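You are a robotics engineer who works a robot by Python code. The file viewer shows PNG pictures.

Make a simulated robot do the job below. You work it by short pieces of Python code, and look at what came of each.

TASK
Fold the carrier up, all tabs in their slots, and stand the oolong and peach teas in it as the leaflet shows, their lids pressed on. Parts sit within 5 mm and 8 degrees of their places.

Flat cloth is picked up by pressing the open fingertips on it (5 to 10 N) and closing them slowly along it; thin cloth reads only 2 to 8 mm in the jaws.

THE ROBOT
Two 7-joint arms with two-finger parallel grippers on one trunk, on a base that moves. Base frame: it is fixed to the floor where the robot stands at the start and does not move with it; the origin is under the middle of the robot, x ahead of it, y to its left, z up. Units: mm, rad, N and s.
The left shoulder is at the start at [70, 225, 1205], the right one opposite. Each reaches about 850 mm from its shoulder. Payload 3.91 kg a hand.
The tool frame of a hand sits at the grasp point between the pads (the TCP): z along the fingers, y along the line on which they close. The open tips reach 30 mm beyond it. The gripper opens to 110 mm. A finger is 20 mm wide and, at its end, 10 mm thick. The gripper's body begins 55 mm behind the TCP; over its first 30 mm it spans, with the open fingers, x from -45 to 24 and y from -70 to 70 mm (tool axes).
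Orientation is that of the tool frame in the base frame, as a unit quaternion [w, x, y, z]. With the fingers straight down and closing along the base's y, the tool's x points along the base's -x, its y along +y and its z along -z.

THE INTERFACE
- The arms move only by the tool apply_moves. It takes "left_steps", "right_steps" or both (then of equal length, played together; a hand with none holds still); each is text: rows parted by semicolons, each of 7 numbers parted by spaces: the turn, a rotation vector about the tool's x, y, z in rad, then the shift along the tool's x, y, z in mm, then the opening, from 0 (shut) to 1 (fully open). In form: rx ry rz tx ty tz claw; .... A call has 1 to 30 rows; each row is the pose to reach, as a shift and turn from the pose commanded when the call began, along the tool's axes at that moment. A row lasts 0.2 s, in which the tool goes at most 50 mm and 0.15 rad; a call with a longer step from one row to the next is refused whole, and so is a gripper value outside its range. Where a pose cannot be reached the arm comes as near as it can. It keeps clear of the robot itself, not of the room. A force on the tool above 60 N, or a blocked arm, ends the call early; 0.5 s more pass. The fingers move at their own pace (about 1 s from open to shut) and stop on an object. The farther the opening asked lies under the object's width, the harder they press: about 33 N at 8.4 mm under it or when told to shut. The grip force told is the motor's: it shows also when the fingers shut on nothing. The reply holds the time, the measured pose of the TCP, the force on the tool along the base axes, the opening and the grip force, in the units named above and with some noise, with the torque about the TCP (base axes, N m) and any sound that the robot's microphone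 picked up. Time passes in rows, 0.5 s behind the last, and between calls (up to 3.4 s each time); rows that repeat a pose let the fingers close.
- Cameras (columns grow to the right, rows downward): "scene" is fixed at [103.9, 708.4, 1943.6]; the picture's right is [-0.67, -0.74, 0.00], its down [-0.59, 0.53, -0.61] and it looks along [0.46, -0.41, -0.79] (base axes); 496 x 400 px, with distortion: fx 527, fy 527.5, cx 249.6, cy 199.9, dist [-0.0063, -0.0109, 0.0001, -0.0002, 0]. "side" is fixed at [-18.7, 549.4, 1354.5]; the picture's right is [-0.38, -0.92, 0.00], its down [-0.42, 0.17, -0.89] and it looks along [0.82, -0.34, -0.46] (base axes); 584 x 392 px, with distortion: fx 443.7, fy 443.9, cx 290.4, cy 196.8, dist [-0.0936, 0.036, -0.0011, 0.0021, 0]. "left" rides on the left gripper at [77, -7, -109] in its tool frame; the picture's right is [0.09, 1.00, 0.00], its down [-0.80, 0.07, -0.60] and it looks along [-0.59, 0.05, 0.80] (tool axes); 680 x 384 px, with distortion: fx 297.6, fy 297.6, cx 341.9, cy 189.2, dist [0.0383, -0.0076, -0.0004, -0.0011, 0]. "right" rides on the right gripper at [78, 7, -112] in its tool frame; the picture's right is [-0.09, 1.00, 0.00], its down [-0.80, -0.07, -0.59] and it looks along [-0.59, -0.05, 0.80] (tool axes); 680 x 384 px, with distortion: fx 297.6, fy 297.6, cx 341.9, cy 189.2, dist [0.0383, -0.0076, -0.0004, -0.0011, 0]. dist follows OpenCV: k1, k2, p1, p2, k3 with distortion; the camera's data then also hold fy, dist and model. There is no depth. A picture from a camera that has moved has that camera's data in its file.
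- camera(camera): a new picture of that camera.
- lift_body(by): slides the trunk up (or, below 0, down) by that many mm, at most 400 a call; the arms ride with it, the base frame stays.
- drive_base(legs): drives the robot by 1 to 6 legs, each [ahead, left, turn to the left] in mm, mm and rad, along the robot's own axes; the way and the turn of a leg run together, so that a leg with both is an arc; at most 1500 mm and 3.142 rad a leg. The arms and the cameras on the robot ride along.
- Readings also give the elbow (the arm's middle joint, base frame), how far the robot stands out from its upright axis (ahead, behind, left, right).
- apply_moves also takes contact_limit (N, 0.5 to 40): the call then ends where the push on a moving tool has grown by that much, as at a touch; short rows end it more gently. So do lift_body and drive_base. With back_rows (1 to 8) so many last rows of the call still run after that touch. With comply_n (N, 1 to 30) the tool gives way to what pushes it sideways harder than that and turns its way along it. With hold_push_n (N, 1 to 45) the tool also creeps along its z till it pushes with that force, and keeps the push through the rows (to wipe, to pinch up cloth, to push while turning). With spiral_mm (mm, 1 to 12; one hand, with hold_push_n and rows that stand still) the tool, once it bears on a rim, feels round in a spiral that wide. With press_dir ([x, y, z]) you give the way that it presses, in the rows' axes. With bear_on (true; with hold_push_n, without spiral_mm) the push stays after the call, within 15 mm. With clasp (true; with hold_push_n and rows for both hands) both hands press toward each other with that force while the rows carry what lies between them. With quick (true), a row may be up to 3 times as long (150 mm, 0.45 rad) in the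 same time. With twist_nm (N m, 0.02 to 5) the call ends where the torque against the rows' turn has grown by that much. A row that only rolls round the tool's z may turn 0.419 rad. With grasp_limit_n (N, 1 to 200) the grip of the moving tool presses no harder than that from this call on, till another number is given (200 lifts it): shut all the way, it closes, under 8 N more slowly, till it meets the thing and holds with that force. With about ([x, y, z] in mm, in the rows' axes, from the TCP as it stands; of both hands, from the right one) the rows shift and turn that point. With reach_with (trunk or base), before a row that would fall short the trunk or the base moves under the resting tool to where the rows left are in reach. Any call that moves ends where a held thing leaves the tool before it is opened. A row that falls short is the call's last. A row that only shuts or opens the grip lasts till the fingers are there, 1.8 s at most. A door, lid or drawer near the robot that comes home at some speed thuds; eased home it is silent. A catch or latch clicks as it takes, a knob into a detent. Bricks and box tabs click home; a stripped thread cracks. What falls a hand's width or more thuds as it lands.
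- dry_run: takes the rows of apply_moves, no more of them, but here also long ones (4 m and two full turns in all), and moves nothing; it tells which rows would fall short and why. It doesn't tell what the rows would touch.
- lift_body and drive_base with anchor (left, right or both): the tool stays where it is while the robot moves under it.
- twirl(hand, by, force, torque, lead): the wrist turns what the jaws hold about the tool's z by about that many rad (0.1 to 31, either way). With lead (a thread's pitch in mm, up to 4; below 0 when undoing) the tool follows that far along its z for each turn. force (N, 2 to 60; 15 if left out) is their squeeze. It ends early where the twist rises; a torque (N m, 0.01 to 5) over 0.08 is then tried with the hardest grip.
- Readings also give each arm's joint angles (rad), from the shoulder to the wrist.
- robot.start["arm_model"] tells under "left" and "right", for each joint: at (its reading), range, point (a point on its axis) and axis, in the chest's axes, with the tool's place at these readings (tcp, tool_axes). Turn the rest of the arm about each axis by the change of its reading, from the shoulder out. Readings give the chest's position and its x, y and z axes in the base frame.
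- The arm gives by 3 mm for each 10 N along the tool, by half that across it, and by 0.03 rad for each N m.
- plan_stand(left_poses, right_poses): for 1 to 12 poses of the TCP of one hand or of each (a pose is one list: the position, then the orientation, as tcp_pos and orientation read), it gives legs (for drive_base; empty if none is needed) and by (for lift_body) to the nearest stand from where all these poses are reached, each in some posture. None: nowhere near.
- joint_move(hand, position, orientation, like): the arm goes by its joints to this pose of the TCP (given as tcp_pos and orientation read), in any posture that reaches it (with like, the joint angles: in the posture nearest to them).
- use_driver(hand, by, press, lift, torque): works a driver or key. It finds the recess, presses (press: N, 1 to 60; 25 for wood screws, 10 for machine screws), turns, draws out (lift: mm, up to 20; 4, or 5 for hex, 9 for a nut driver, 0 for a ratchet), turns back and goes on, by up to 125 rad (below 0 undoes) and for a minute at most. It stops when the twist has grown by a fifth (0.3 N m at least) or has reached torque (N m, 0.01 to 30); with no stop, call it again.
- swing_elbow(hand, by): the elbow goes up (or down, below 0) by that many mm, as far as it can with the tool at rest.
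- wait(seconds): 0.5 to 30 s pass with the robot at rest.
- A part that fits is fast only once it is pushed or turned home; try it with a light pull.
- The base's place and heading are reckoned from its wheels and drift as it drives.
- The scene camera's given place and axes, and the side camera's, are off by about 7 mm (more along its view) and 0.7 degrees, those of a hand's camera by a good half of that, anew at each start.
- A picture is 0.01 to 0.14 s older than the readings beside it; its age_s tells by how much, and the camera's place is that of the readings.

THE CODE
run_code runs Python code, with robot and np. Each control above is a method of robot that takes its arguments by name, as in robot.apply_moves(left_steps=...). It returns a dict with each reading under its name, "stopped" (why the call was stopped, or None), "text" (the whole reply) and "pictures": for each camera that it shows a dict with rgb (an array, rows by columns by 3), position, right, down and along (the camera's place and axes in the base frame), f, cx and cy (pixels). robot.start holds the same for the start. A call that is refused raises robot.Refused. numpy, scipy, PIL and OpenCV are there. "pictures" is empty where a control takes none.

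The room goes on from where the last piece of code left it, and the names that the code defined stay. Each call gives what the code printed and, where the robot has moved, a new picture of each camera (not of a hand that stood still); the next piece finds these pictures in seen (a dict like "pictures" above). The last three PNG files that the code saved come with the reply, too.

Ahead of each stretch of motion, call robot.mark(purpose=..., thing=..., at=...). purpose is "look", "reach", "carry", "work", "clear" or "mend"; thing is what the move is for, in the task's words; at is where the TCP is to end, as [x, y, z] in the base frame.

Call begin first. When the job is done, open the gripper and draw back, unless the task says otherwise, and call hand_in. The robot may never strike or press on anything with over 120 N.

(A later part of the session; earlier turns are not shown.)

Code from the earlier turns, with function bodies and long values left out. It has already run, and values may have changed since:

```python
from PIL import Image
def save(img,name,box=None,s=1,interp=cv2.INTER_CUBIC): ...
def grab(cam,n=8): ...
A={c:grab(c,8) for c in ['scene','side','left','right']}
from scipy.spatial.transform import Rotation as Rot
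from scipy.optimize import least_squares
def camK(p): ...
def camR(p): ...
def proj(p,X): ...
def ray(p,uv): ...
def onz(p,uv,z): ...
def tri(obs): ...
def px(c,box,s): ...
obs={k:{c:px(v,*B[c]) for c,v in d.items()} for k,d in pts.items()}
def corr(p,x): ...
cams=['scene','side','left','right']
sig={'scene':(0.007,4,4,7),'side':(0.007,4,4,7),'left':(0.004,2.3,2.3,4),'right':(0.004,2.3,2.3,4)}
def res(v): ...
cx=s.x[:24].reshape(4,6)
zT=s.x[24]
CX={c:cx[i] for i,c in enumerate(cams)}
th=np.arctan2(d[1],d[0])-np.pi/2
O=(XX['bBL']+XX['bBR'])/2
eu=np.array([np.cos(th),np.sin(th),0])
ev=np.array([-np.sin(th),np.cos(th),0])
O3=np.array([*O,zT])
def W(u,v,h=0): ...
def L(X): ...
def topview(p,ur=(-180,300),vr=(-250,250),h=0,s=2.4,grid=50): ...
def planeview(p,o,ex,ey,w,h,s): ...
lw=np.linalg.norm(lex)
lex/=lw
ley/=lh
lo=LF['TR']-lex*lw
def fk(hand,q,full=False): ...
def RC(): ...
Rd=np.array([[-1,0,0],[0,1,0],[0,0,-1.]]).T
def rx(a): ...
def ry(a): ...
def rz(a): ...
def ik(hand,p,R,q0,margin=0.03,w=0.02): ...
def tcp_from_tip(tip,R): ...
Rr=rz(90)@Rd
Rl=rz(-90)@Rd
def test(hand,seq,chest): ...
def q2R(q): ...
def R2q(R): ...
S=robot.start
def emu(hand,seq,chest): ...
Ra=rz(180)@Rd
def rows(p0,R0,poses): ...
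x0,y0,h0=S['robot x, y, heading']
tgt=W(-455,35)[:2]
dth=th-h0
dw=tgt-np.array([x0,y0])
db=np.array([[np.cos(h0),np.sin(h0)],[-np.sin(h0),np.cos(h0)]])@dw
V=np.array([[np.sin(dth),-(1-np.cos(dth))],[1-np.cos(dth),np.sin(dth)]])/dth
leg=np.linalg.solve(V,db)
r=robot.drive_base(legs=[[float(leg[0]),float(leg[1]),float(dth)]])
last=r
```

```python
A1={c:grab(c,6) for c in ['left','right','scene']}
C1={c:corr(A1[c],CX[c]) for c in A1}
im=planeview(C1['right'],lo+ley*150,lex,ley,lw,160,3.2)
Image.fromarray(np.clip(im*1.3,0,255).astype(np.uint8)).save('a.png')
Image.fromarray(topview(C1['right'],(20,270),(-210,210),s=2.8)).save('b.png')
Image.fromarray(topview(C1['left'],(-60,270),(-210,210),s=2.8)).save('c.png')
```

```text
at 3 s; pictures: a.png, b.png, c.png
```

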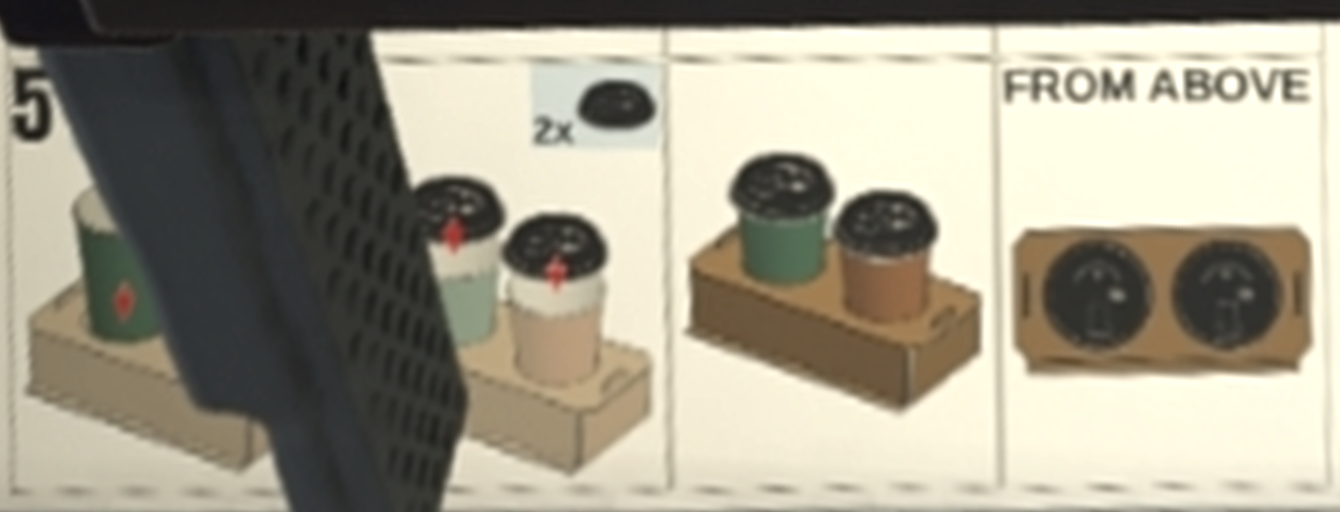

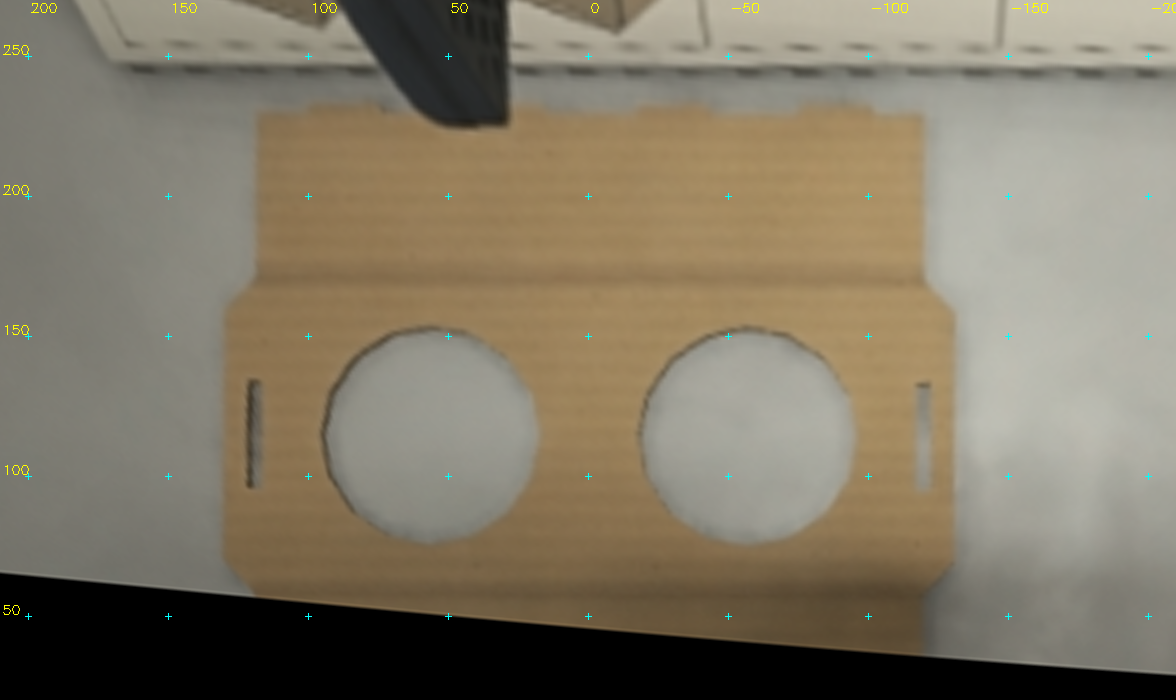

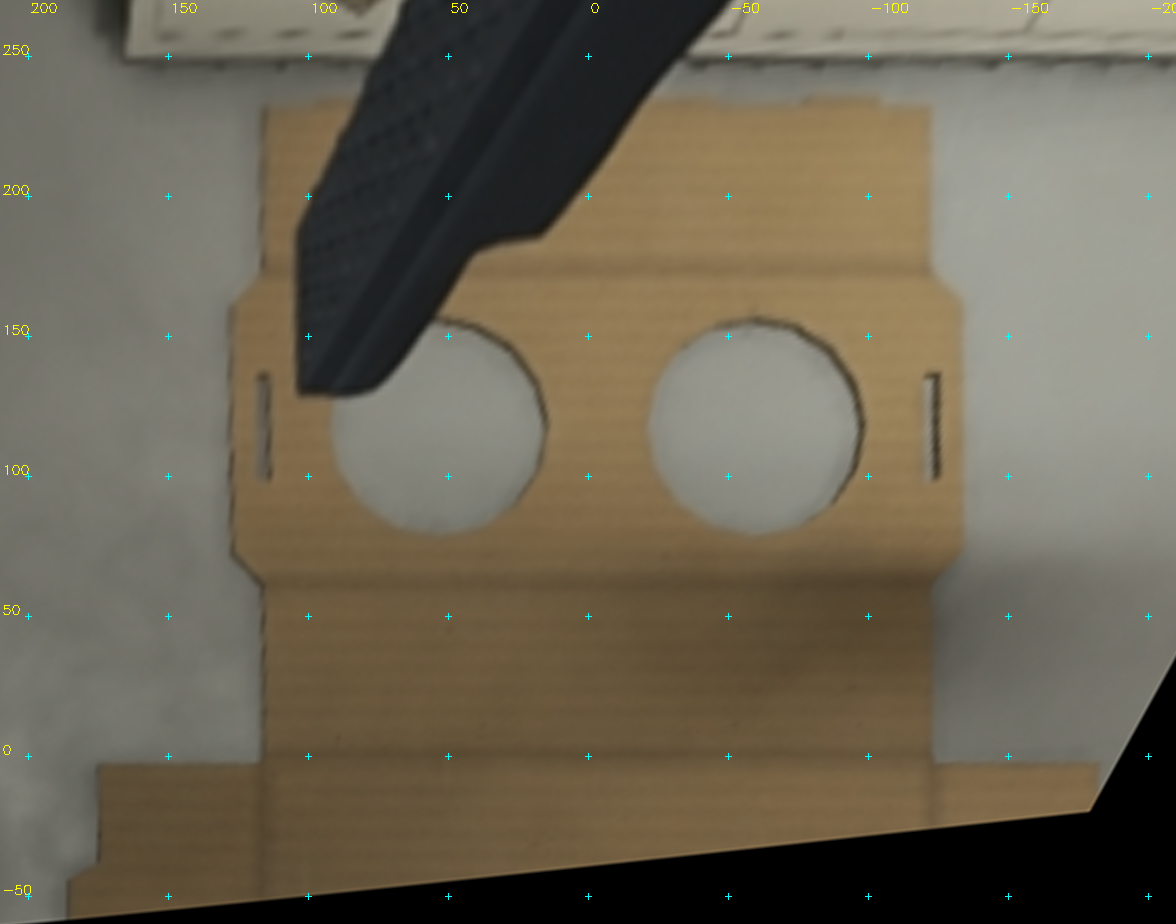

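```python
from scipy.interpolate import PchipInterpolator, CubicSpline
from scipy.spatial.transform import Slerp
O3=O3+eu*(-3.0)+ev*(-1.5)
cmd={}; claw={'left':1.0,'right':1.0}
def meas(h,r=None):
    r=r or last; return np.array(r[h+'_tcp_pos'],float),q2R(r[h+'_orientation'])
def loc(h,r=None):
    p,R=meas(h,r); return L(p),RC().T@R
for h in ['left','right']: cmd[h]=meas(h)
def cmdloc(h): return L(cmd[h][0]),RC().T@cmd[h][1]
def ease(n,a=0.25):
    t=(np.arange(n*20)+0.5)/(n*20); v=np.minimum(1,np.minimum(t,1-t)/a); s=np.cumsum(v); s/=s[-1]; return s[19::20]
def path(h,wps,n=None,vmax=36,wmax=0.125,a=0.25,start=None):
    # wps: list of (pos,R,claw) in the carrier frame; smooth path from the commanded pose
    p0,R0=start[:2] if start else cmdloc(h); c0=start[2] if start else claw[h]
    Ps=np.array([p0]+[np.array(w[0],float) for w in wps]); Rs=Rot.from_matrix(np.array([R0]+[w[1] for w in wps])); cs=np.array([c0]+[w[2] for w in wps])
    seg=np.maximum(np.linalg.norm(np.diff(Ps,axis=0),axis=1)/vmax,(Rs[:-1].inv()*Rs[1:]).magnitude()/wmax); seg=np.maximum(seg,0.05)
    T=np.r_[0,np.cumsum(seg)]
    if n is None: n=max(2,int(np.ceil(T[-1]/(1-a))))
    ss=np.clip(ease(n,a)*T[-1],0,T[-1]); fp=PchipInterpolator(T,Ps) if len(T)>2 else (lambda s:np.array([np.interp(s,T,Ps[:,i]) for i in range(3)]).T)
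    return list(zip(fp(ss),Slerp(T,Rs)(ss).as_matrix(),np.interp(ss,T,cs)))
def toW(ps): return [(W(*p),RC()@R,c) for p,R,c in ps]
def steps(left=None,right=None):
    kw={}
    if left is not None and right is not None:
        n=max(len(left),len(right)); left=left+[left[-1]]*(n-len(left)); right=right+[right[-1]]*(n-len(right))
    for h,ps in (('left',left),('right',right)):
        if ps is not None: kw[h+'_steps']=rows(*cmd[h],toW(ps))
    return kw
def dry(left=None,right=None):
    r=robot.dry_run(**steps(left,right)); print('dry:',r['text']); return r
def report(r,hands=('left','right')):
    print('t',r.get('t'),'stopped',r['stopped'])
    for h in hands:
        if h+'_tcp_pos' not in r: continue
        p,R=loc(h,r); F=RC().T@np.array(r[h+'_wrist_force'])
        pc,Rc=cmdloc(h)
        print(h,'tcp',p.round(1),'cmd',pc.round(1),'drot',np.degrees(Rot.from_matrix(R@Rc.T).as_rotvec()).round(2),'F',F.round(1),'T',(RC().T@np.array(r[h+'_ft_torque'])).round(2),'w',r[h+'_gripper_width'],'g',r[h+'_grasp_force'],'elbow',L(r[h+'_elbow']).round(0),'q',np.round(r[h+'_joint angles'],2))
    known=('t:','left_','right_','trunk travel','robot x','stands out','chest')
    for ln in r['text'].split('\n'):
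        if not ln.startswith(known) or 'mean' in ln: print('  >',ln)
def go(left=None,right=None,quiet=False,**kw):
    global last
    r=robot.apply_moves(**steps(left,right),**kw); last={**last,**r}
    for h,ps in (('left',left),('right',right)):
        if ps is not None:
            if r['stopped'] or 'hold_push_n' in kw or 'comply_n' in kw: cmd[h]=meas(h)
            else: cmd[h]=toW(ps[-1:])[0][:2]
            claw[h]=ps[-1][2]
    if not quiet: report(r)
    return r
def handpts(p,R,c):
    w=c*55; pts=[]
    for sg in (-1,1):
        for z in np.linspace(-55,30,9):
            for x in (-10,10):
                for y in (w,w+(10 if z>-3 else 16)): pts.append((x,sg*y,z))
    for z in (-55,-85,-115):
        for x in np.linspace(-45,24 if z>-100 else 30,4):
            for y in np.linspace(-70,70,8): pts.append((x,y,z))
    for x in (55,100):
        for y in (-25,25):
            for z in (-95,-140): pts.append((x,y,z))
    for z in (-135,-165,-195,-225):
        for a in np.arange(0,6.28,0.785): pts.append((45*np.cos(a),45*np.sin(a),z))
    return np.array(p)+np.array(pts)@R.T
def boxd(P,lo,hi): return np.linalg.norm(np.maximum(0,np.maximum(np.array(lo)-P,P-np.array(hi))),axis=1).min()
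cups={'green':np.array([-109,-280.,0]),'orange':np.array([53,-281.,0])}
def clear(ps):
    d={}
    for p,R,c in ps:
        P=handpts(p,R,c)
        e={'mw':min(boxd(P,(20,290,60),(400,800,330)),boxd(P,(-15,315,100),(30,800,295))),'counter':boxd(P,(-145,266,-800),(500,900,60)),'table':boxd(P,(-185,-620,-30),(460,253,-3)),
           'leaflet':np.min(np.where((P[:,1]>-260)&(P[:,1]<170),(250-P[:,0])*0.866+P[:,2]*0.5,999)),'wall':(P[:,1]+618).min()}
        for k,cc in cups.items():
            rr=np.linalg.norm(P[:,:2]-cc[:2],axis=1)-(30+15*np.clip((P[:,2]-cc[2])/137,0,1)); e[k]=np.hypot(np.maximum(rr,0),np.maximum(P[:,2]-cc[2]-138,0)).min()
        for k in e: d[k]=min(d.get(k,1e9),e[k])
    return {k:round(float(v)) for k,v in d.items()}
pl=path('left',[((-45,170,290),rz(-60)@Rd,1),((-55,143,170),rz(-135)@Rd,1),((-55,141,80),rz(-179.9)@Rd,1)],n=30,a=0.13)
pr=path('right',[((-35,-135,200),Rd,1),((-55,-141,80),rx(2.0)@Rd,1)],n=30,a=0.4)
print(clear(pl),clear(pr)); dry(pl,pr)
print((rx(2.0)@Rd)[:,1])
save(A1['right']['rgb'],'a.png',(425,120,505,200),12)
save(A1['right']['rgb'],'b.png',(185,135,265,215),12)
save(A1['left']['rgb'],'c.png',(185,115,265,195),12)
```

```text
{'mw': 15, 'counter': 59, 'table': 53, 'leaflet': 265, 'wall': 677, 'green': 300, 'orange': 317} {'mw': 342, 'counter': 338, 'table': 51, 'leaflet': 279, 'wall': 403, 'green': 29, 'orange': 48}
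dry: every row is in reach
[0.         0.99939083 0.0348995 ]
at 3 s; pictures: scene, side, a.png, b.png, c.png
```

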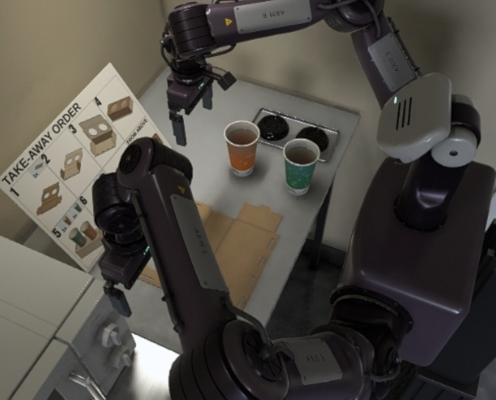

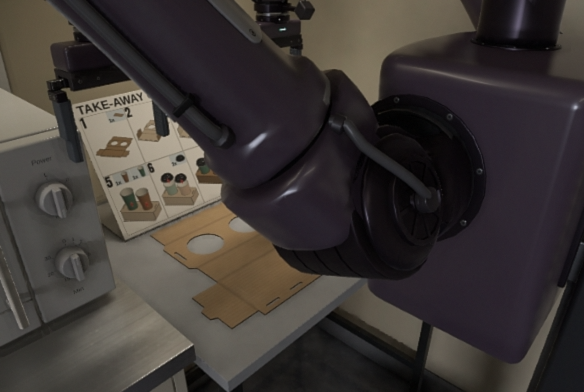

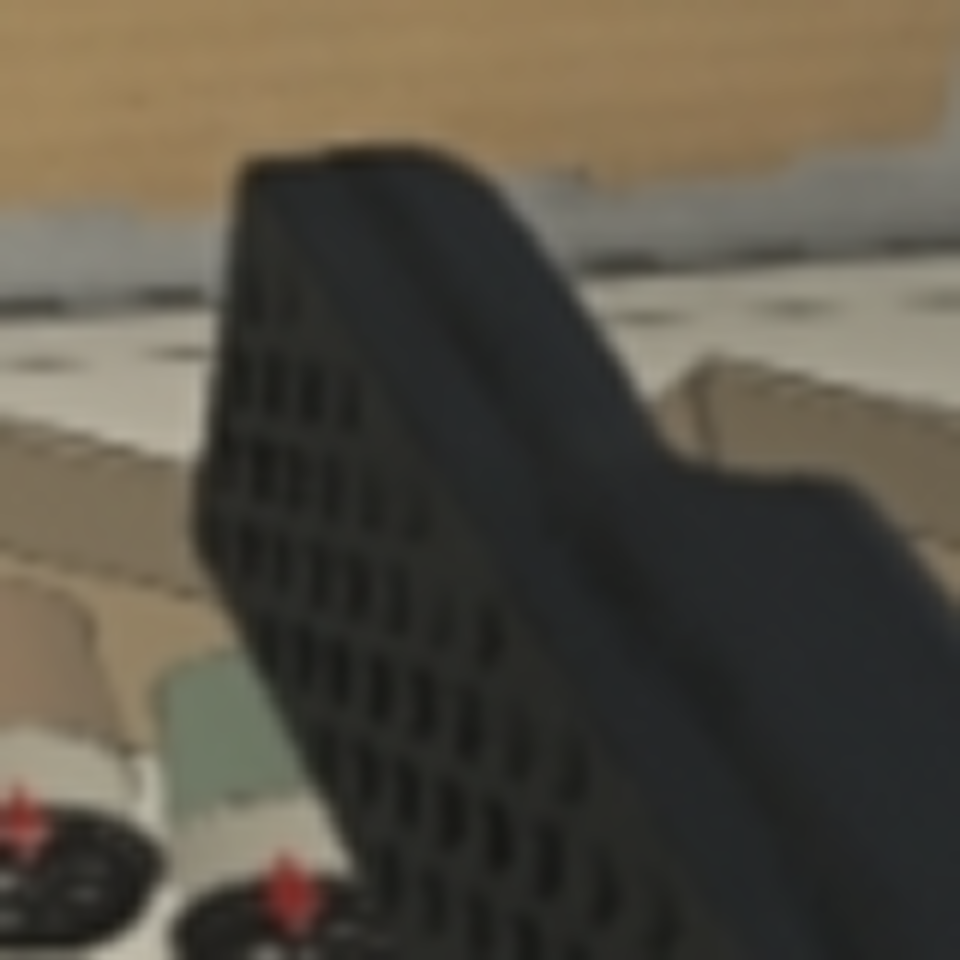

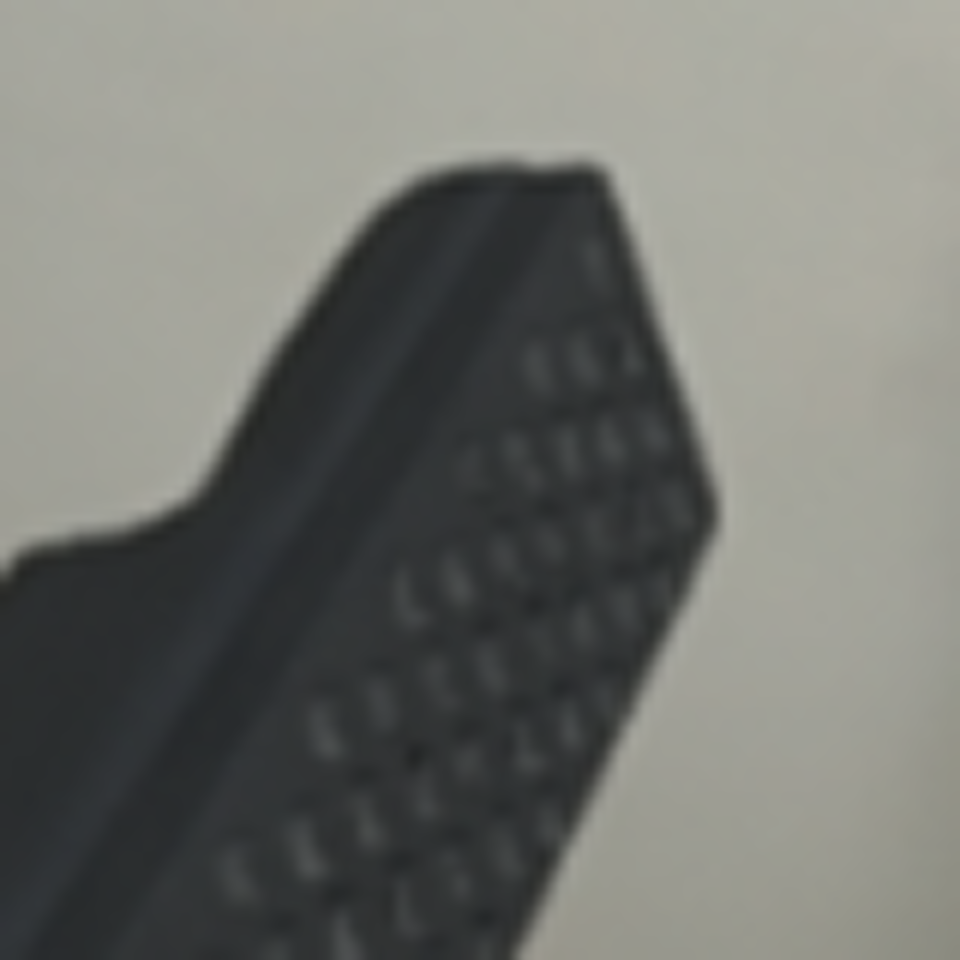

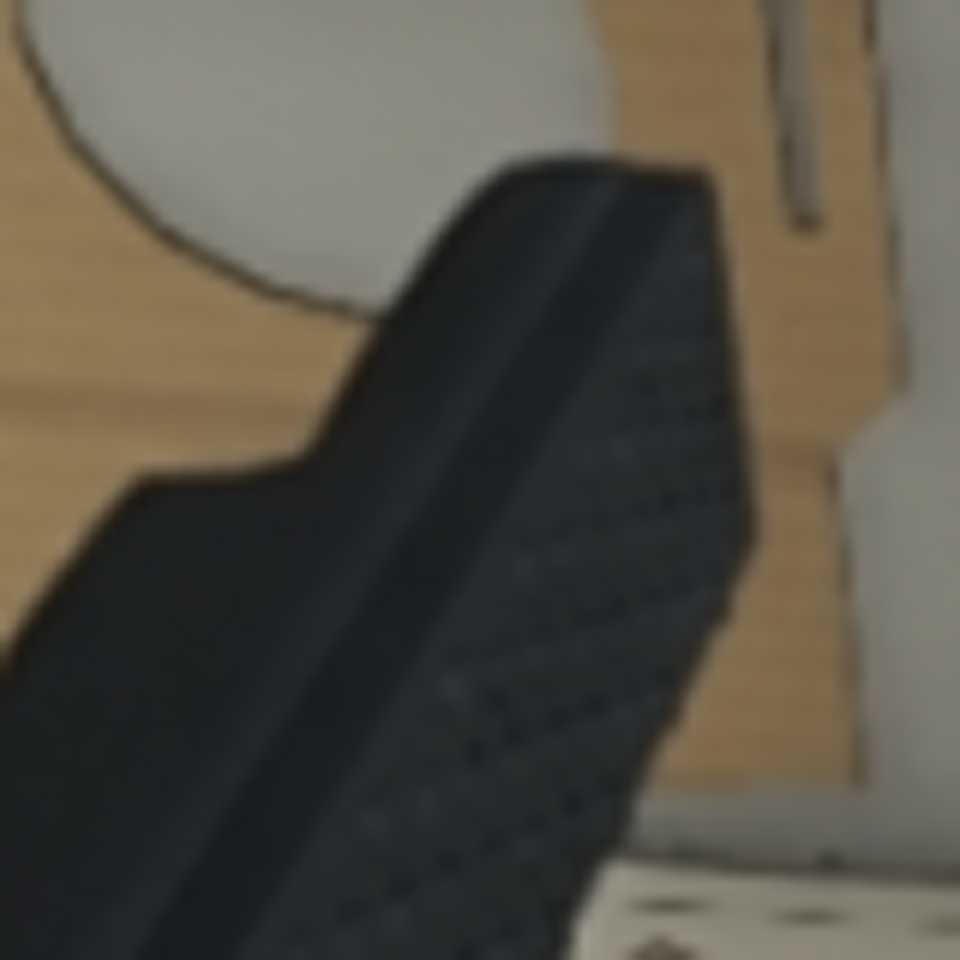

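```python
pl=path('left',[((-55,190,325),rz(-20)@Rd,1),((-58,148,240),rz(-80)@Rd,1),((-55,142,150),rz(-140)@Rd,1),((-55,141,80),rz(-179.9)@Rd,1)],n=30,a=0.13,vmax=32)
print(clear(pl)); dry(pl,pr)
robot.mark(purpose='reach',thing='end flaps of the carrier',at=[float(x) for x in W(-55,-141,80)])
r=go(pl,pr)
```

```text
{'mw': 16, 'counter': 59, 'table': 53, 'leaflet': 265, 'wall': 677, 'green': 299, 'orange': 316}
dry: every row is in reach
t 9.7 stopped None
left tcp [-56.5 139.8  79.7] cmd [-55. 141.  80.] drot [0.16 0.2  0.07] F [-0.4 -1.3  0.5] T [0.02 0.01 0.01] w 109.9 g 0.1 elbow [-139.  379.  487.] q [ 2.09  0.45 -2.22  2.08 -1.    0.22 -0.03]
right tcp [ -54.9 -138.9   79.1] cmd [ -55. -141.   80.] drot [-0.36  0.   -0.31] F [-0.8  0.   0.3] T [0.04 0.02 0.  ] w 110.0 g 0.1 elbow [-176. -391.  446.] q [ 1.99  0.8  -2.13  2.14 -1.18  0.12  2.86]
  > left joints allow a turn about the tool's z of: [3.142, -3.142]
  > right joints allow a turn about the tool's z of: [0.175, -5.934]
at 10 s; pictures: scene, right, left, side
```

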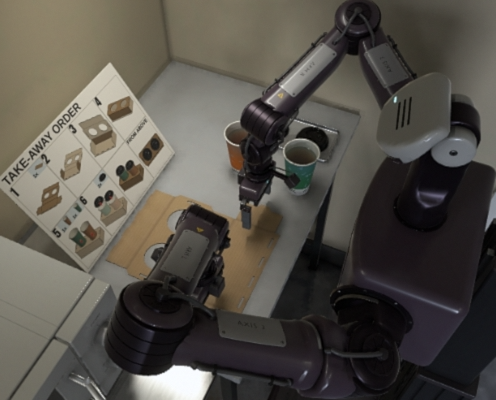

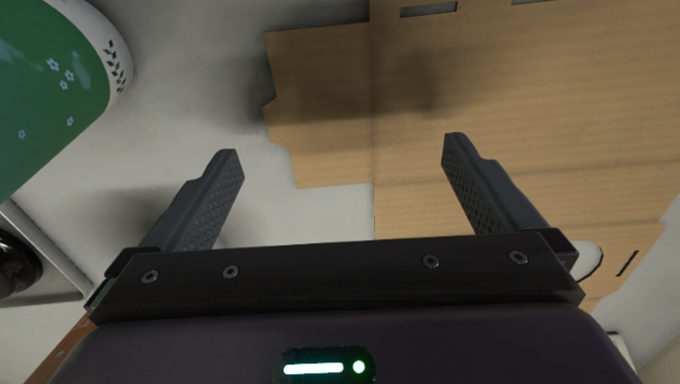

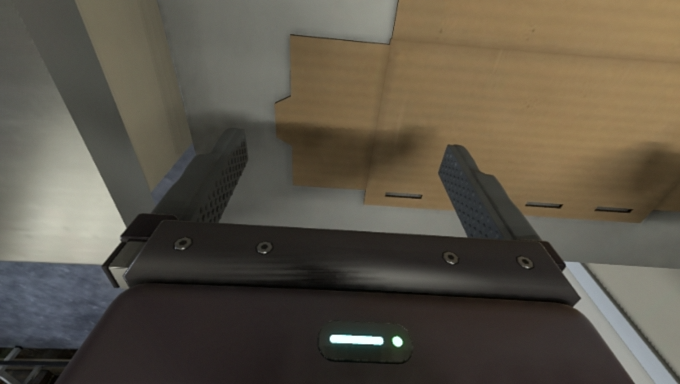

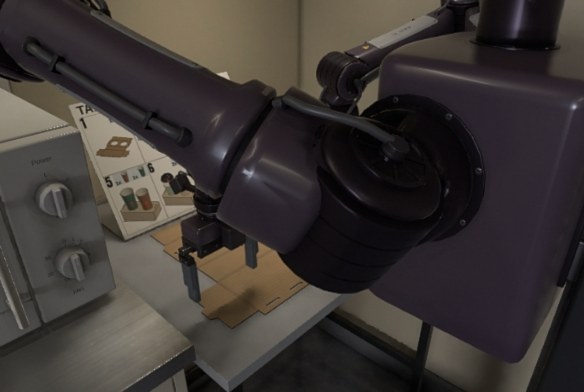

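```python
A2={c:grab(c,6) for c in ['left','right']}
P2={h:meas(h) for h in ['left','right']}
save(A2['right']['rgb'],'a.png',(250,0,530,200),5)
save(A2['left']['rgb'],'b.png',(260,0,540,220),5)
save(A2['left']['rgb'],'c.png',(420,125,500,205),12)
for h in ['left','right']:
    p,R=P2[h]; print(h,(R.T@(A2[h]['position']-p)).round(2),(camR(A2[h])@R).round(4))
```

```text
left [  77.87   -7.08 -108.45] [[ 0.0852  0.9964 -0.0037]
 [-0.8012  0.0664 -0.5947]
 [-0.5923  0.0536  0.804 ]]
right [  78.85    5.56 -110.38] [[-8.640e-02  9.963e-01 -4.000e-04]
 [-8.012e-01 -6.980e-02 -5.943e-01]
 [-5.921e-01 -5.100e-02  8.043e-01]]
at 10 s; pictures: a.png, b.png, c.png
```

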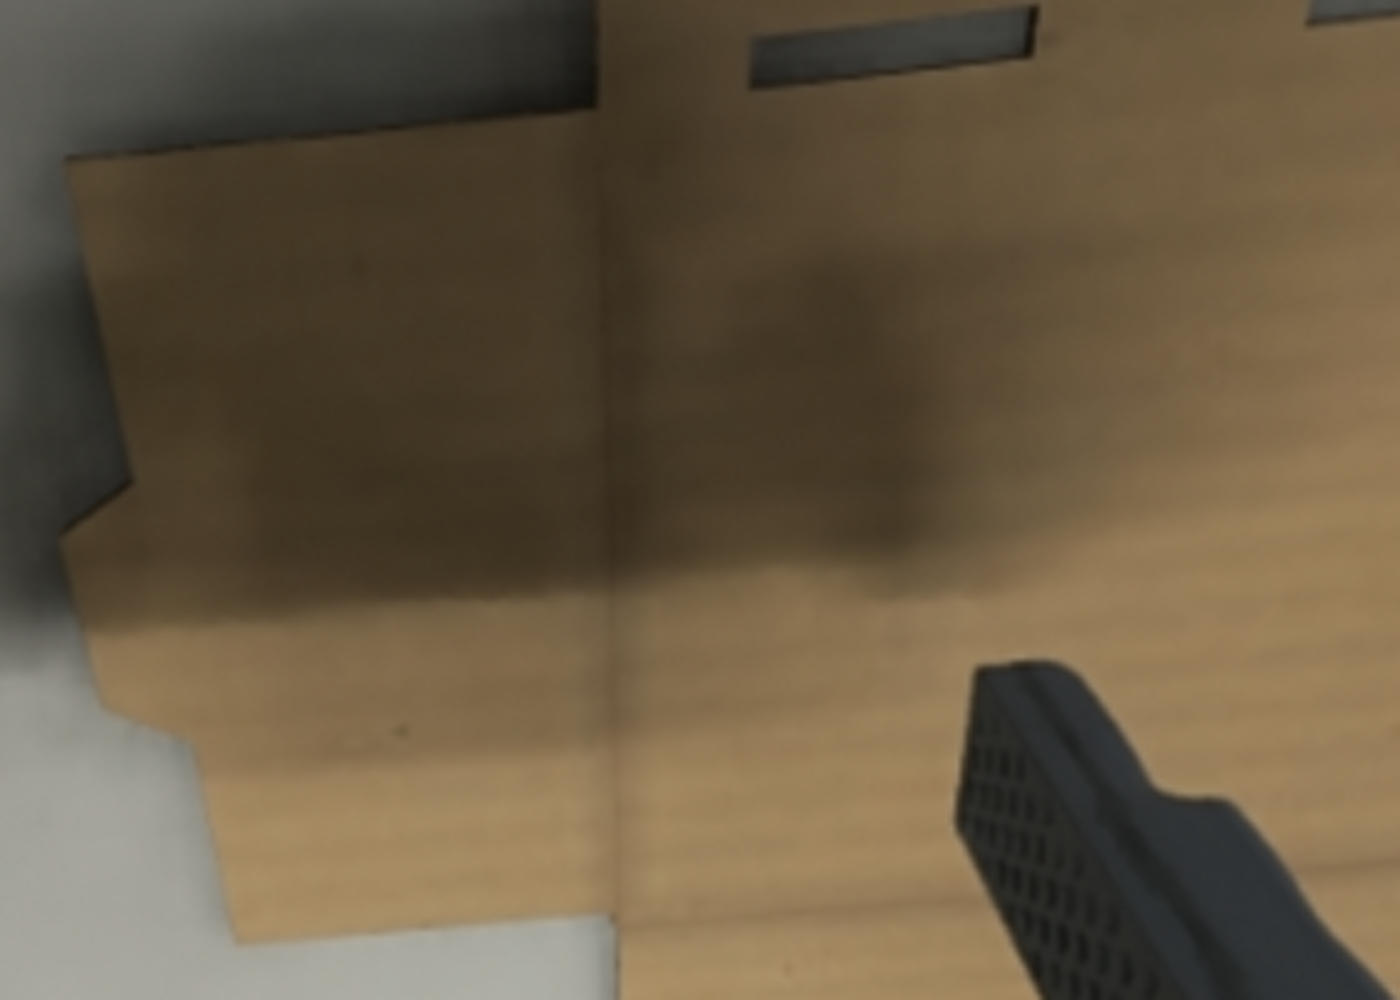

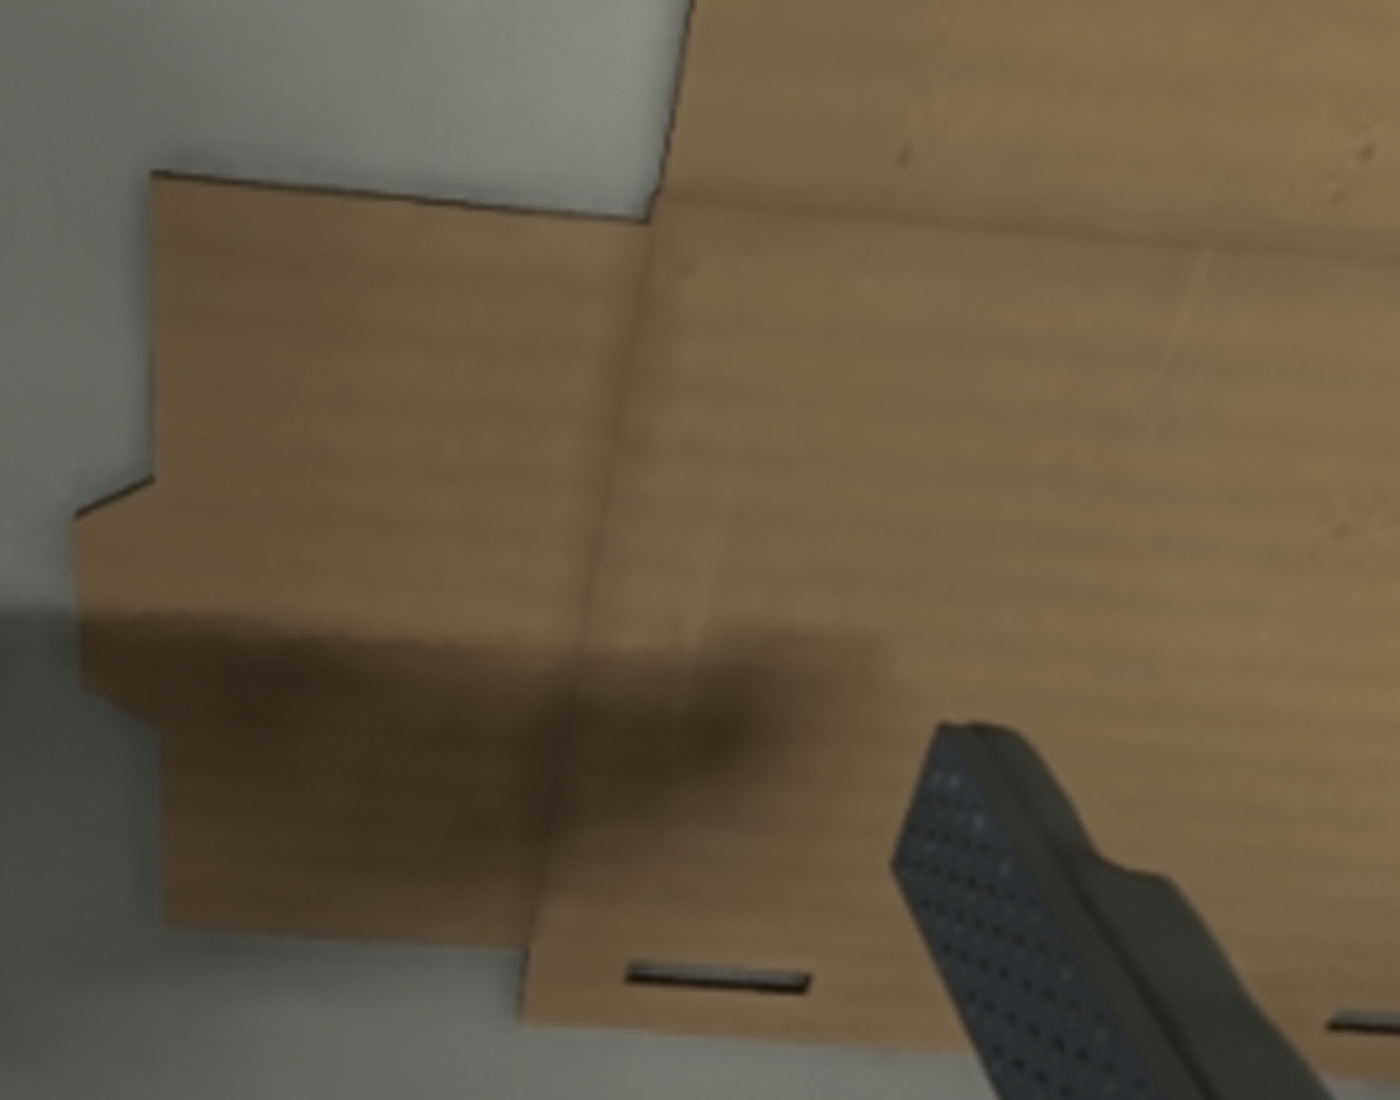

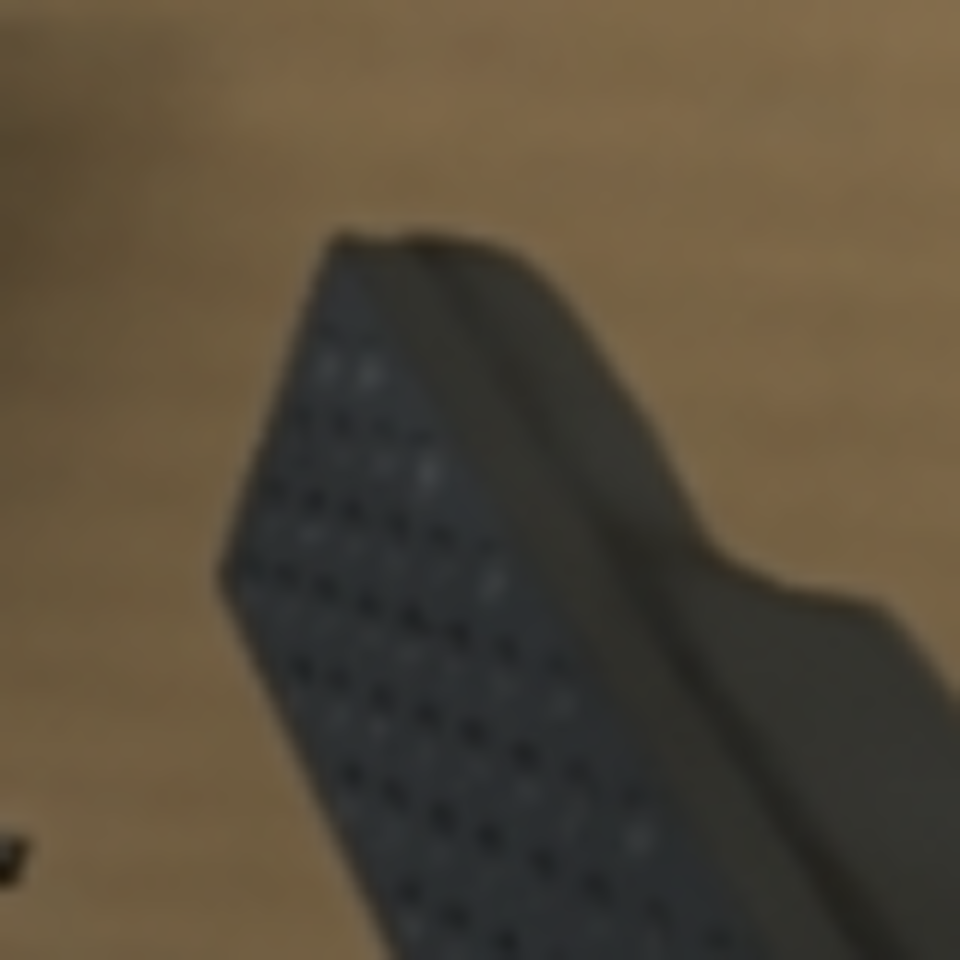

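```python
Oold=np.array([*O,zT])
def tv2px(p,c,s=2.8): return proj(p,Oold+eu*(270-c[1]/s)+ev*(210-c[0]/s))[0]
PN=dict(hw=118.7,uF=-125.5,uf0=-110.5,uf1=-4,vf=177,vt=188.5,tr=18,tt=13,um=-57,c2=61.5,c3=174,uE=231.5,s0=-116,s1=-109,sv0=72,sv1=104,tv0=116.5,tv1=121.5,tu0=98,tu1=137)
def mp(n,m):
    sg=1 if n[-1]=='L' else -1; k=n[:-1]
    u,v={'bF':(m['uF'],m['hw']),'bB':(0,m['hw']),'FO':(m['uf0'],m['vf']),'BO':(m['uf1'],m['vf']),'FI':(m['uf0'],m['hw']),'BI':(m['uf1'],m['hw']),
     'trF':(m['um']-m['tr'],m['vf']),'trB':(m['um']+m['tr'],m['vf']),'ttF':(m['um']-m['tt'],m['vt']),'ttB':(m['um']+m['tt'],m['vt']),
     'f':(m['uE'],m['hw']),'c3':(m['c3'],m['hw']),'sFO':(m['s0'],m['sv1']),'sFI':(m['s0'],m['sv0']),'sBO':(m['s1'],m['sv1']),'sBI':(m['s1'],m['sv0']),
     'tFO':(m['tu0'],m['tv1']),'tFI':(m['tu0'],m['tv0']),'tBO':(m['tu1'],m['tv1']),'tBI':(m['tu1'],m['tv0']),'cB':(0,m['hw']),'c2':(m['c2'],m['hw'])}[k]
    return np.array([u,sg*v,0.])
ren={'bFL':'bFL','bFR':'bFR','lFO':'FOL','lBO':'BOL','rFO':'FOR','rBO':'BOR','fL':'fL','fR':'fR','bBR':'BIR','bBL':'BIL'}
views=[]
for c in cams: views.append((c,0,A[c],{ren[k]:d[c] for k,d in obs.items() if c in d}))
views.append(('right',1,A1['right'],{k:tv2px(C1['right'],v) for k,v in dict(fL=(257,114),fR=(924,116),c3L=(256,280),c3R=(924,283),tBOL=(246,380),tBIL=(262,380),tFIL=(262,488),tFOL=(246,488),tBIR=(916,382),tBOR=(931,382),tFOR=(931,492),tFIR=(916,492),c2R=(922,594)).items()}))
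views.append(('left',1,A1['left'],{k:tv2px(C1['left'],v) for k,v in dict(fL=(267,105),fR=(931,107),BOL=(101,764),BIL=(265,763),BIR=(934,764),BOR=(1097,765),c3L=(266,272),c3R=(931,272),c2L=(266,584),c2R=(933,584),tBOL=(257,372),tFIL=(272,481),tBOR=(941,372),tFIR=(924,480)).items()}))
views.append(('right',1,A2['right'],{k:px(v,(250,0),5) for k,v in dict(FOR=(65,161),BOR=(235,943),FIR=(598,108),BIR=(612,914),trFR=(133,486),ttFR=(59,540),ttBR=(106,709),trBR=(192,746),sFOR=(750,38),sFIR=(1040,5),sBIR=(1035,58),sBOR=(750,92),cBR=(618,928)).items()}))
views.append(('left',1,A2['left'],{k:px(v,(260,0),5) for k,v in dict(BOL=(151,179),BIL=(650,225),trBL=(155,485),ttBL=(75,520),ttFL=(82,690),trFL=(160,728),FOL=(164,925),FIL=(527,950),bFL=(519,1022),sBOL=(630,961),sBIL=(813,972),sFIL=(808,995),sFOL=(625,984),cBL=(660,196)).items()}))
fing={'right':[((10,55,30),px((243,160),(425,120),12)),((-10,55,30),px((190,530),(425,120),12)),((10,-55,30),px((605,165),(185,135),12)),((-10,-55,30),px((722,515),(185,135),12))],
      'left':[((10,55,30),px((332,232),(420,125),12)),((-10,55,30),px((213,575),(420,125),12)),((10,-55,30),px((712,172),(185,115),12)),((-10,-55,30),px((757,535),(185,115),12))]}
TC={}
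for h in ['left','right']:
    p=np.array(S[h+'_tcp_pos']); R=q2R(S[h+'_orientation']); q=dict(A[h]); q['position']=R.T@(A[h]['position']-p); q['right'],q['down'],q['along']=camR(A[h])@R; TC[h]=q
    print(h,q['position'].round(2))
TC['left']['position']=np.array([77,-7,-109.]);TC['right']['position']=np.array([78,7,-112.])
keys=list(PN)
def res(v,show=False):
    cx=v[:24].reshape(4,6); ps=v[24:31]; m=dict(zip(keys,v[31:31+len(keys)])); vx=v[31+len(keys):-2].reshape(-1,6); fx,fz=v[-2:]
    r=[]
    for i,c in enumerate(cams):
        s=sig[c]; r+=list(cx[i,:3]/s[0])+list(cx[i,3:]/np.array(s[1:]))
    r+=[(ps[0]-ps[3])/6,(ps[1]-ps[4])/6,(ps[2]-ps[5])/0.01,fx/0.7,fz/0.5]
    j=0
    for c,ep,p,ob in views:
        x=cx[cams.index(c)].copy()
        if c in('left','right'):
            x=x+vx[j]; r+=list(vx[j,:3]/0.001)+list(vx[j,3:]/0.5); j+=1
        q=corr(p,x); o=np.array([ps[3*ep],ps[3*ep+1],ps[6]]); Rm=rz(np.degrees(ps[3*ep+2]))
        e=(proj(q,np.array([o+Rm@mp(k,m) for k in ob]))-np.array(list(ob.values())))
        if show: print(c,ep,np.abs(e).max().round(2),np.sqrt((e**2).mean()).round(2))
        r+=list(e.ravel()/0.4)
    for h in fing:
        q=corr(TC[h],cx[cams.index(h)])
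        e=proj(q,np.array([[a[0]*(1+fx/10),a[1],a[2]+fz] for a,_ in fing[h]]))-np.array([b for _,b in fing[h]])
        if show: print(h,e.round(1).tolist())
        r+=list(e.ravel()/0.6)
    return np.array(r)
v0=np.r_[cx.ravel(),O[0]+1.8,O[1]+.8,th,O3[0]+1.8,O3[1]+.8,th,zT,[PN[k] for k in keys],np.zeros(36),0,0]
s=least_squares(res,v0,x_scale='jac'); res(s.x,True)
cov=np.linalg.pinv(s.jac.T@s.jac); sd=np.sqrt(np.diag(cov))
print(s.x[:24].reshape(4,6).round(4)); print(s.x[24:31],sd[24:31],s.x[-2:])
M=dict(zip(keys,s.x[31:31+len(keys)])); print({k:round(v,1) for k,v in M.items()})
print(s.x[31+len(keys):-2].reshape(-1,6).round(4))
BA=s
```

```text
left [  75.93   -6.53 -108.56]
right [  77.6    6.6 -109.7]
scene 0 0.84 0.28
side 0 0.86 0.3
left 0 0.57 0.3
right 0 1.12 0.41
right 1 0.25 0.14
left 1 0.44 0.21
right 1 1.01 0.37
left 1 0.76 0.32
right [[-0.2, 0.1], [-0.1, 0.5], [0.2, -0.2], [0.3, -0.2]]
left [[-0.3, 0.5], [0.1, 0.4], [0.4, -0.2], [0.4, 0.0]]
[[ 5.0000e-03  3.1000e-03  4.7000e-03  1.1952e+00  1.2271e+00  8.7247e+00]
 [ 6.6000e-03 -1.3000e-03 -4.2000e-03 -6.8720e-01  3.3281e+00 -3.7487e+00]
 [ 5.1000e-03  1.7000e-03 -2.7000e-03 -1.2546e+00 -2.5210e-01 -9.7614e+00]
 [-8.0000e-04 -2.4000e-03  6.7000e-03  8.5220e-01 -3.2922e+00 -1.4700e+00]]
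[6.63637783e+02 3.24917559e+02 4.24048841e-01 6.63498950e+02
 3.22087773e+02 4.23750553e-01 8.49876597e+02] [0.91307252 0.89829811 0.00180154 0.4291533  0.35268774 0.00146453
 0.84289552] [-0.59726881 -0.04634122]
{'hw': np.float64(117.7), 'uF': np.float64(-123.9), 'uf0': np.float64(-108.9), 'uf1': np.float64(-3.1), 'vf': np.float64(175.5), 'vt': np.float64(186.2), 'tr': np.float64(17.8), 'tt': np.float64(12.0), 'um': np.float64(-55.9), 'c2': np.float64(60.7), 'c3': np.float64(170.7), 'uE': np.float64(229.1), 's0': np.float64(-113.9), 's1': np.float64(-109.1), 'sv0': np.float64(71.4), 'sv1': np.float64(101.4), 'tv0': np.float64(115.2), 'tv1': np.float64(120.8), 'tu0': np.float64(97.1), 'tu1': np.float64(135.5)}
[[ 7.000e-04  6.000e-04  1.000e-04 -2.845e-01  3.941e-01 -1.633e-01]
 [-1.000e-04 -7.000e-04 -0.000e+00  2.213e-01 -1.047e-01 -2.444e-01]
 [-3.000e-04  1.100e-03  6.000e-04 -5.188e-01 -2.662e-01  2.659e-01]
 [-7.000e-04 -1.000e-04  1.000e-04 -6.950e-02 -5.395e-01  1.060e-02]
 [ 2.000e-04 -4.000e-04  2.000e-04  9.430e-02 -5.220e-02 -4.107e-01]
 [-4.000e-04  1.000e-04 -0.000e+00 -4.537e-01 -6.886e-01 -4.927e-01]]
at 10 s; pictures: none, as the robot has not moved
```

```python
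cx=BA.x[:24].reshape(4,6); CX={c:cx[i] for i,c in enumerate(cams)}
th=BA.x[29]; zT=BA.x[30]; O3=np.array([BA.x[27],BA.x[28],zT])
eu=np.array([np.cos(th),np.sin(th),0]); ev=np.array([-np.sin(th),np.cos(th),0])
# fixed cameras moved into the present (reckoned) frame
def fixcam(c,p=None):
    q=corr(p or A[c],CX[c]); Rm=rz(np.degrees(BA.x[29]-BA.x[26])); o0=np.array([BA.x[24],BA.x[25],zT]); o1=np.array([BA.x[27],BA.x[28],zT])
    q['position']=o1+Rm@(q['position']-o0); q['right'],q['down'],q['along']=camR(q)@Rm.T; return q
def cam(c,n=4):
    p=grab(c,n); return fixcam(c,p) if c in('scene','side') else corr(p,CX[c])
def camtcp(h,p):
    R=camR(p).T@camR(TC[h]); return p['position']-R@TC[h]['position'],R
for h in ['left','right']:
    print(h,'start',(np.array(S[h+'_tcp_pos'])-camtcp(h,A[h])[0]).round(2))
    print(h,'drive',(np.array(last[h+'_tcp_pos'])-camtcp(h,A2[h])[0]).round(2), 'reply pic' , (np.array(r[h+'_tcp_pos'])-camtcp(h,r['pictures'][h])[0]).round(2) if h in r['pictures'] else None)
    print(h,'camtcp',L(camtcp(h,A2[h])[0]).round(1),'cmd',cmdloc(h)[0].round(1),np.degrees(Rot.from_matrix(camtcp(h,A2[h])[1]@cmd[h][1].T).as_rotvec()@RC()).round(2))
    for i in range(3):
        rr=robot.camera(camera=h); print(rr['pictures'][h]['position'],[k for k in rr if k!='pictures'])
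```

```text
left start [-1.07 -0.47  0.44]
left drive [-0.93  0.14  0.45] reply pic None
left camtcp [-51.9 138.9  73.1] cmd [-51.2 140.6  73.8] [-0.2   0.24 -0.  ]
[ 626.5  466.1 1031.6] ['stopped', 'text', 'taken']
[ 626.5  466.1 1031.6] ['stopped', 'text', 'taken']
[ 626.5  466.1 1031.6] ['stopped', 'text', 'taken']
right start [-0.4  0.4  2.3]
right drive [0.21 1.42 1.6 ] reply pic None
right camtcp [ -51.7 -140.5   71.3] cmd [ -51.  -141.4   73.8] [-0.32 -0.04 -0.22]
[ 601.3  144.3 1033.3] ['stopped', 'text', 'taken']
[ 601.3  144.3 1033.3] ['stopped', 'text', 'taken']
[ 601.3  144.3 1033.3] ['stopped', 'text', 'taken']
at 10 s; pictures: none, as the robot has not moved
```

```python
def true(h):
    p=robot.camera(camera=h)['pictures'][h]; return camtcp(h,p)
def now(h):
    p,R=true(h); return L(p),RC().T@R
def sync(h,rot=False):
    p,R=true(h); cmd[h]=(p,R if rot else cmd[h][1])
def go(left=None,right=None,quiet=False,**kw):
    global last
    r=robot.apply_moves(**steps(left,right),**kw); last={**last,**r}
    for h,ps in (('left',left),('right',right)):
        if ps is not None:
            cmd[h]=toW(ps[-1:])[0][:2]; claw[h]=ps[-1][2]
    if not quiet: report(r,[h for h in ('left','right')])
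    for h,ps in (('left',left),('right',right)):
        if ps is not None and (r['stopped'] or 'hold_push_n' in kw or 'comply_n' in kw): sync(h)
    return r
def report(r,hands=('left','right')):
    print('t',r.get('t'),'stopped',r['stopped'])
    for h in hands:
        if h+'_tcp_pos' not in r: continue
        p,R=now(h); F=RC().T@np.array(r[h+'_wrist_force'])
        pc,Rc=cmdloc(h)
        print(h,'tcp',p.round(1),'cmd',pc.round(1),'drot',np.degrees(Rot.from_matrix(R@Rc.T).as_rotvec()).round(2),'F',F.round(1),'T',(RC().T@np.array(r[h+'_ft_torque'])).round(2),'w',r[h+'_gripper_width'],'g',r[h+'_grasp_force'],'elbow',L(r[h+'_elbow']).round(0),'q',np.round(r[h+'_joint angles'],2))
    known=('t:','left_','right_','trunk travel','robot x','stands out','chest','left joints allow','right joints allow')
    for ln in r['text'].split('\n'):
        if not ln.startswith(known) or 'mean' in ln: print('  >',ln)
for h in ['left','right']: sync(h)
RL0=rx(0.8)@Ra; RR0=rx(2.3)@Rd
def tcp_pad(R,edge,side,c=1.0):
    # TCP for the tip edge of the pad on tool side (+1/-1) to be at 'edge'
    return np.array(edge,float)-R@np.array([0,side*55*c,30.])
pL=tcp_pad(RL0,(-56,82,3),+1); pR=tcp_pad(RR0,(-56,-190.5,2),-1); print(pL,pR,RL0[:,1],RR0[:,1])
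robot.mark(purpose='reach',thing='base of the carrier',at=[float(x) for x in W(*pL)])
r=go(path('left',[(pL,RL0,1)],n=5,a=0.4),path('right',[(pR,RR0,1)],n=5,a=0.4))
robot.mark(purpose='work',thing='base of the carrier',at=[float(x) for x in W(*(pL-[0,0,3]))])
r=go(left=[(pL,RL0,1)]*5,hold_push_n=14,bear_on=True)
```

```text
[-56.         136.57577341  33.76499564] [ -56.         -136.74826204   34.18308044] [-1.22464680e-16 -9.99902524e-01 -1.39621803e-02] [0.         0.9991944  0.04013179]
t 11.1 stopped None
left tcp [-55.4 137.3  35. ] cmd [-56.  136.6  33.8] drot [-0.25  0.2   0.26] F [0.8 0.8 0.4] T [0.   0.   0.02] w 109.9 g 0.1 elbow [-118.  369.  459.] q [ 2.    0.4  -2.25  2.05 -0.97  0.13 -0.03]
right tcp [ -54.1 -137.1   35.8] cmd [ -56.  -136.7   34.2] drot [ 0.13 -0.14 -0.25] F [-0.3 -0.2  1. ] T [-0.01 -0.02 -0.02] w 110.0 g 0.1 elbow [-162. -392.  408.] q [ 1.86  0.81 -2.11  2.11 -1.15  0.01  2.83]
t 12.3 stopped None
left tcp [-54.7 137.3  31.7] cmd [-56.  136.6  33.8] drot [-1.58 -0.01  0.2 ] F [-1.6  3.6 14.2] T [-0.7   0.07 -0.07] w 109.4 g 0.1 elbow [-118.  372.  458.] q [ 1.99  0.42 -2.26  2.05 -0.95  0.12 -0.04]
right tcp [ -55.2 -136.9   34.2] cmd [ -56.  -136.7   34.2] drot [ 0.12 -0.15 -0.2 ] F [-0.   0.4 -0.6] T [ 0.01 -0.02 -0.01] w 110.0 g 0.2 elbow [-162. -392.  408.] q [ 1.86  0.81 -2.11  2.11 -1.15  0.01  2.83]
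  > left_mean force: [-1.63, 2.33, 11.35]
  > right_mean force: [0.43, 0.16, 0.05]
at 12 s; pictures: scene, right, left, side
```

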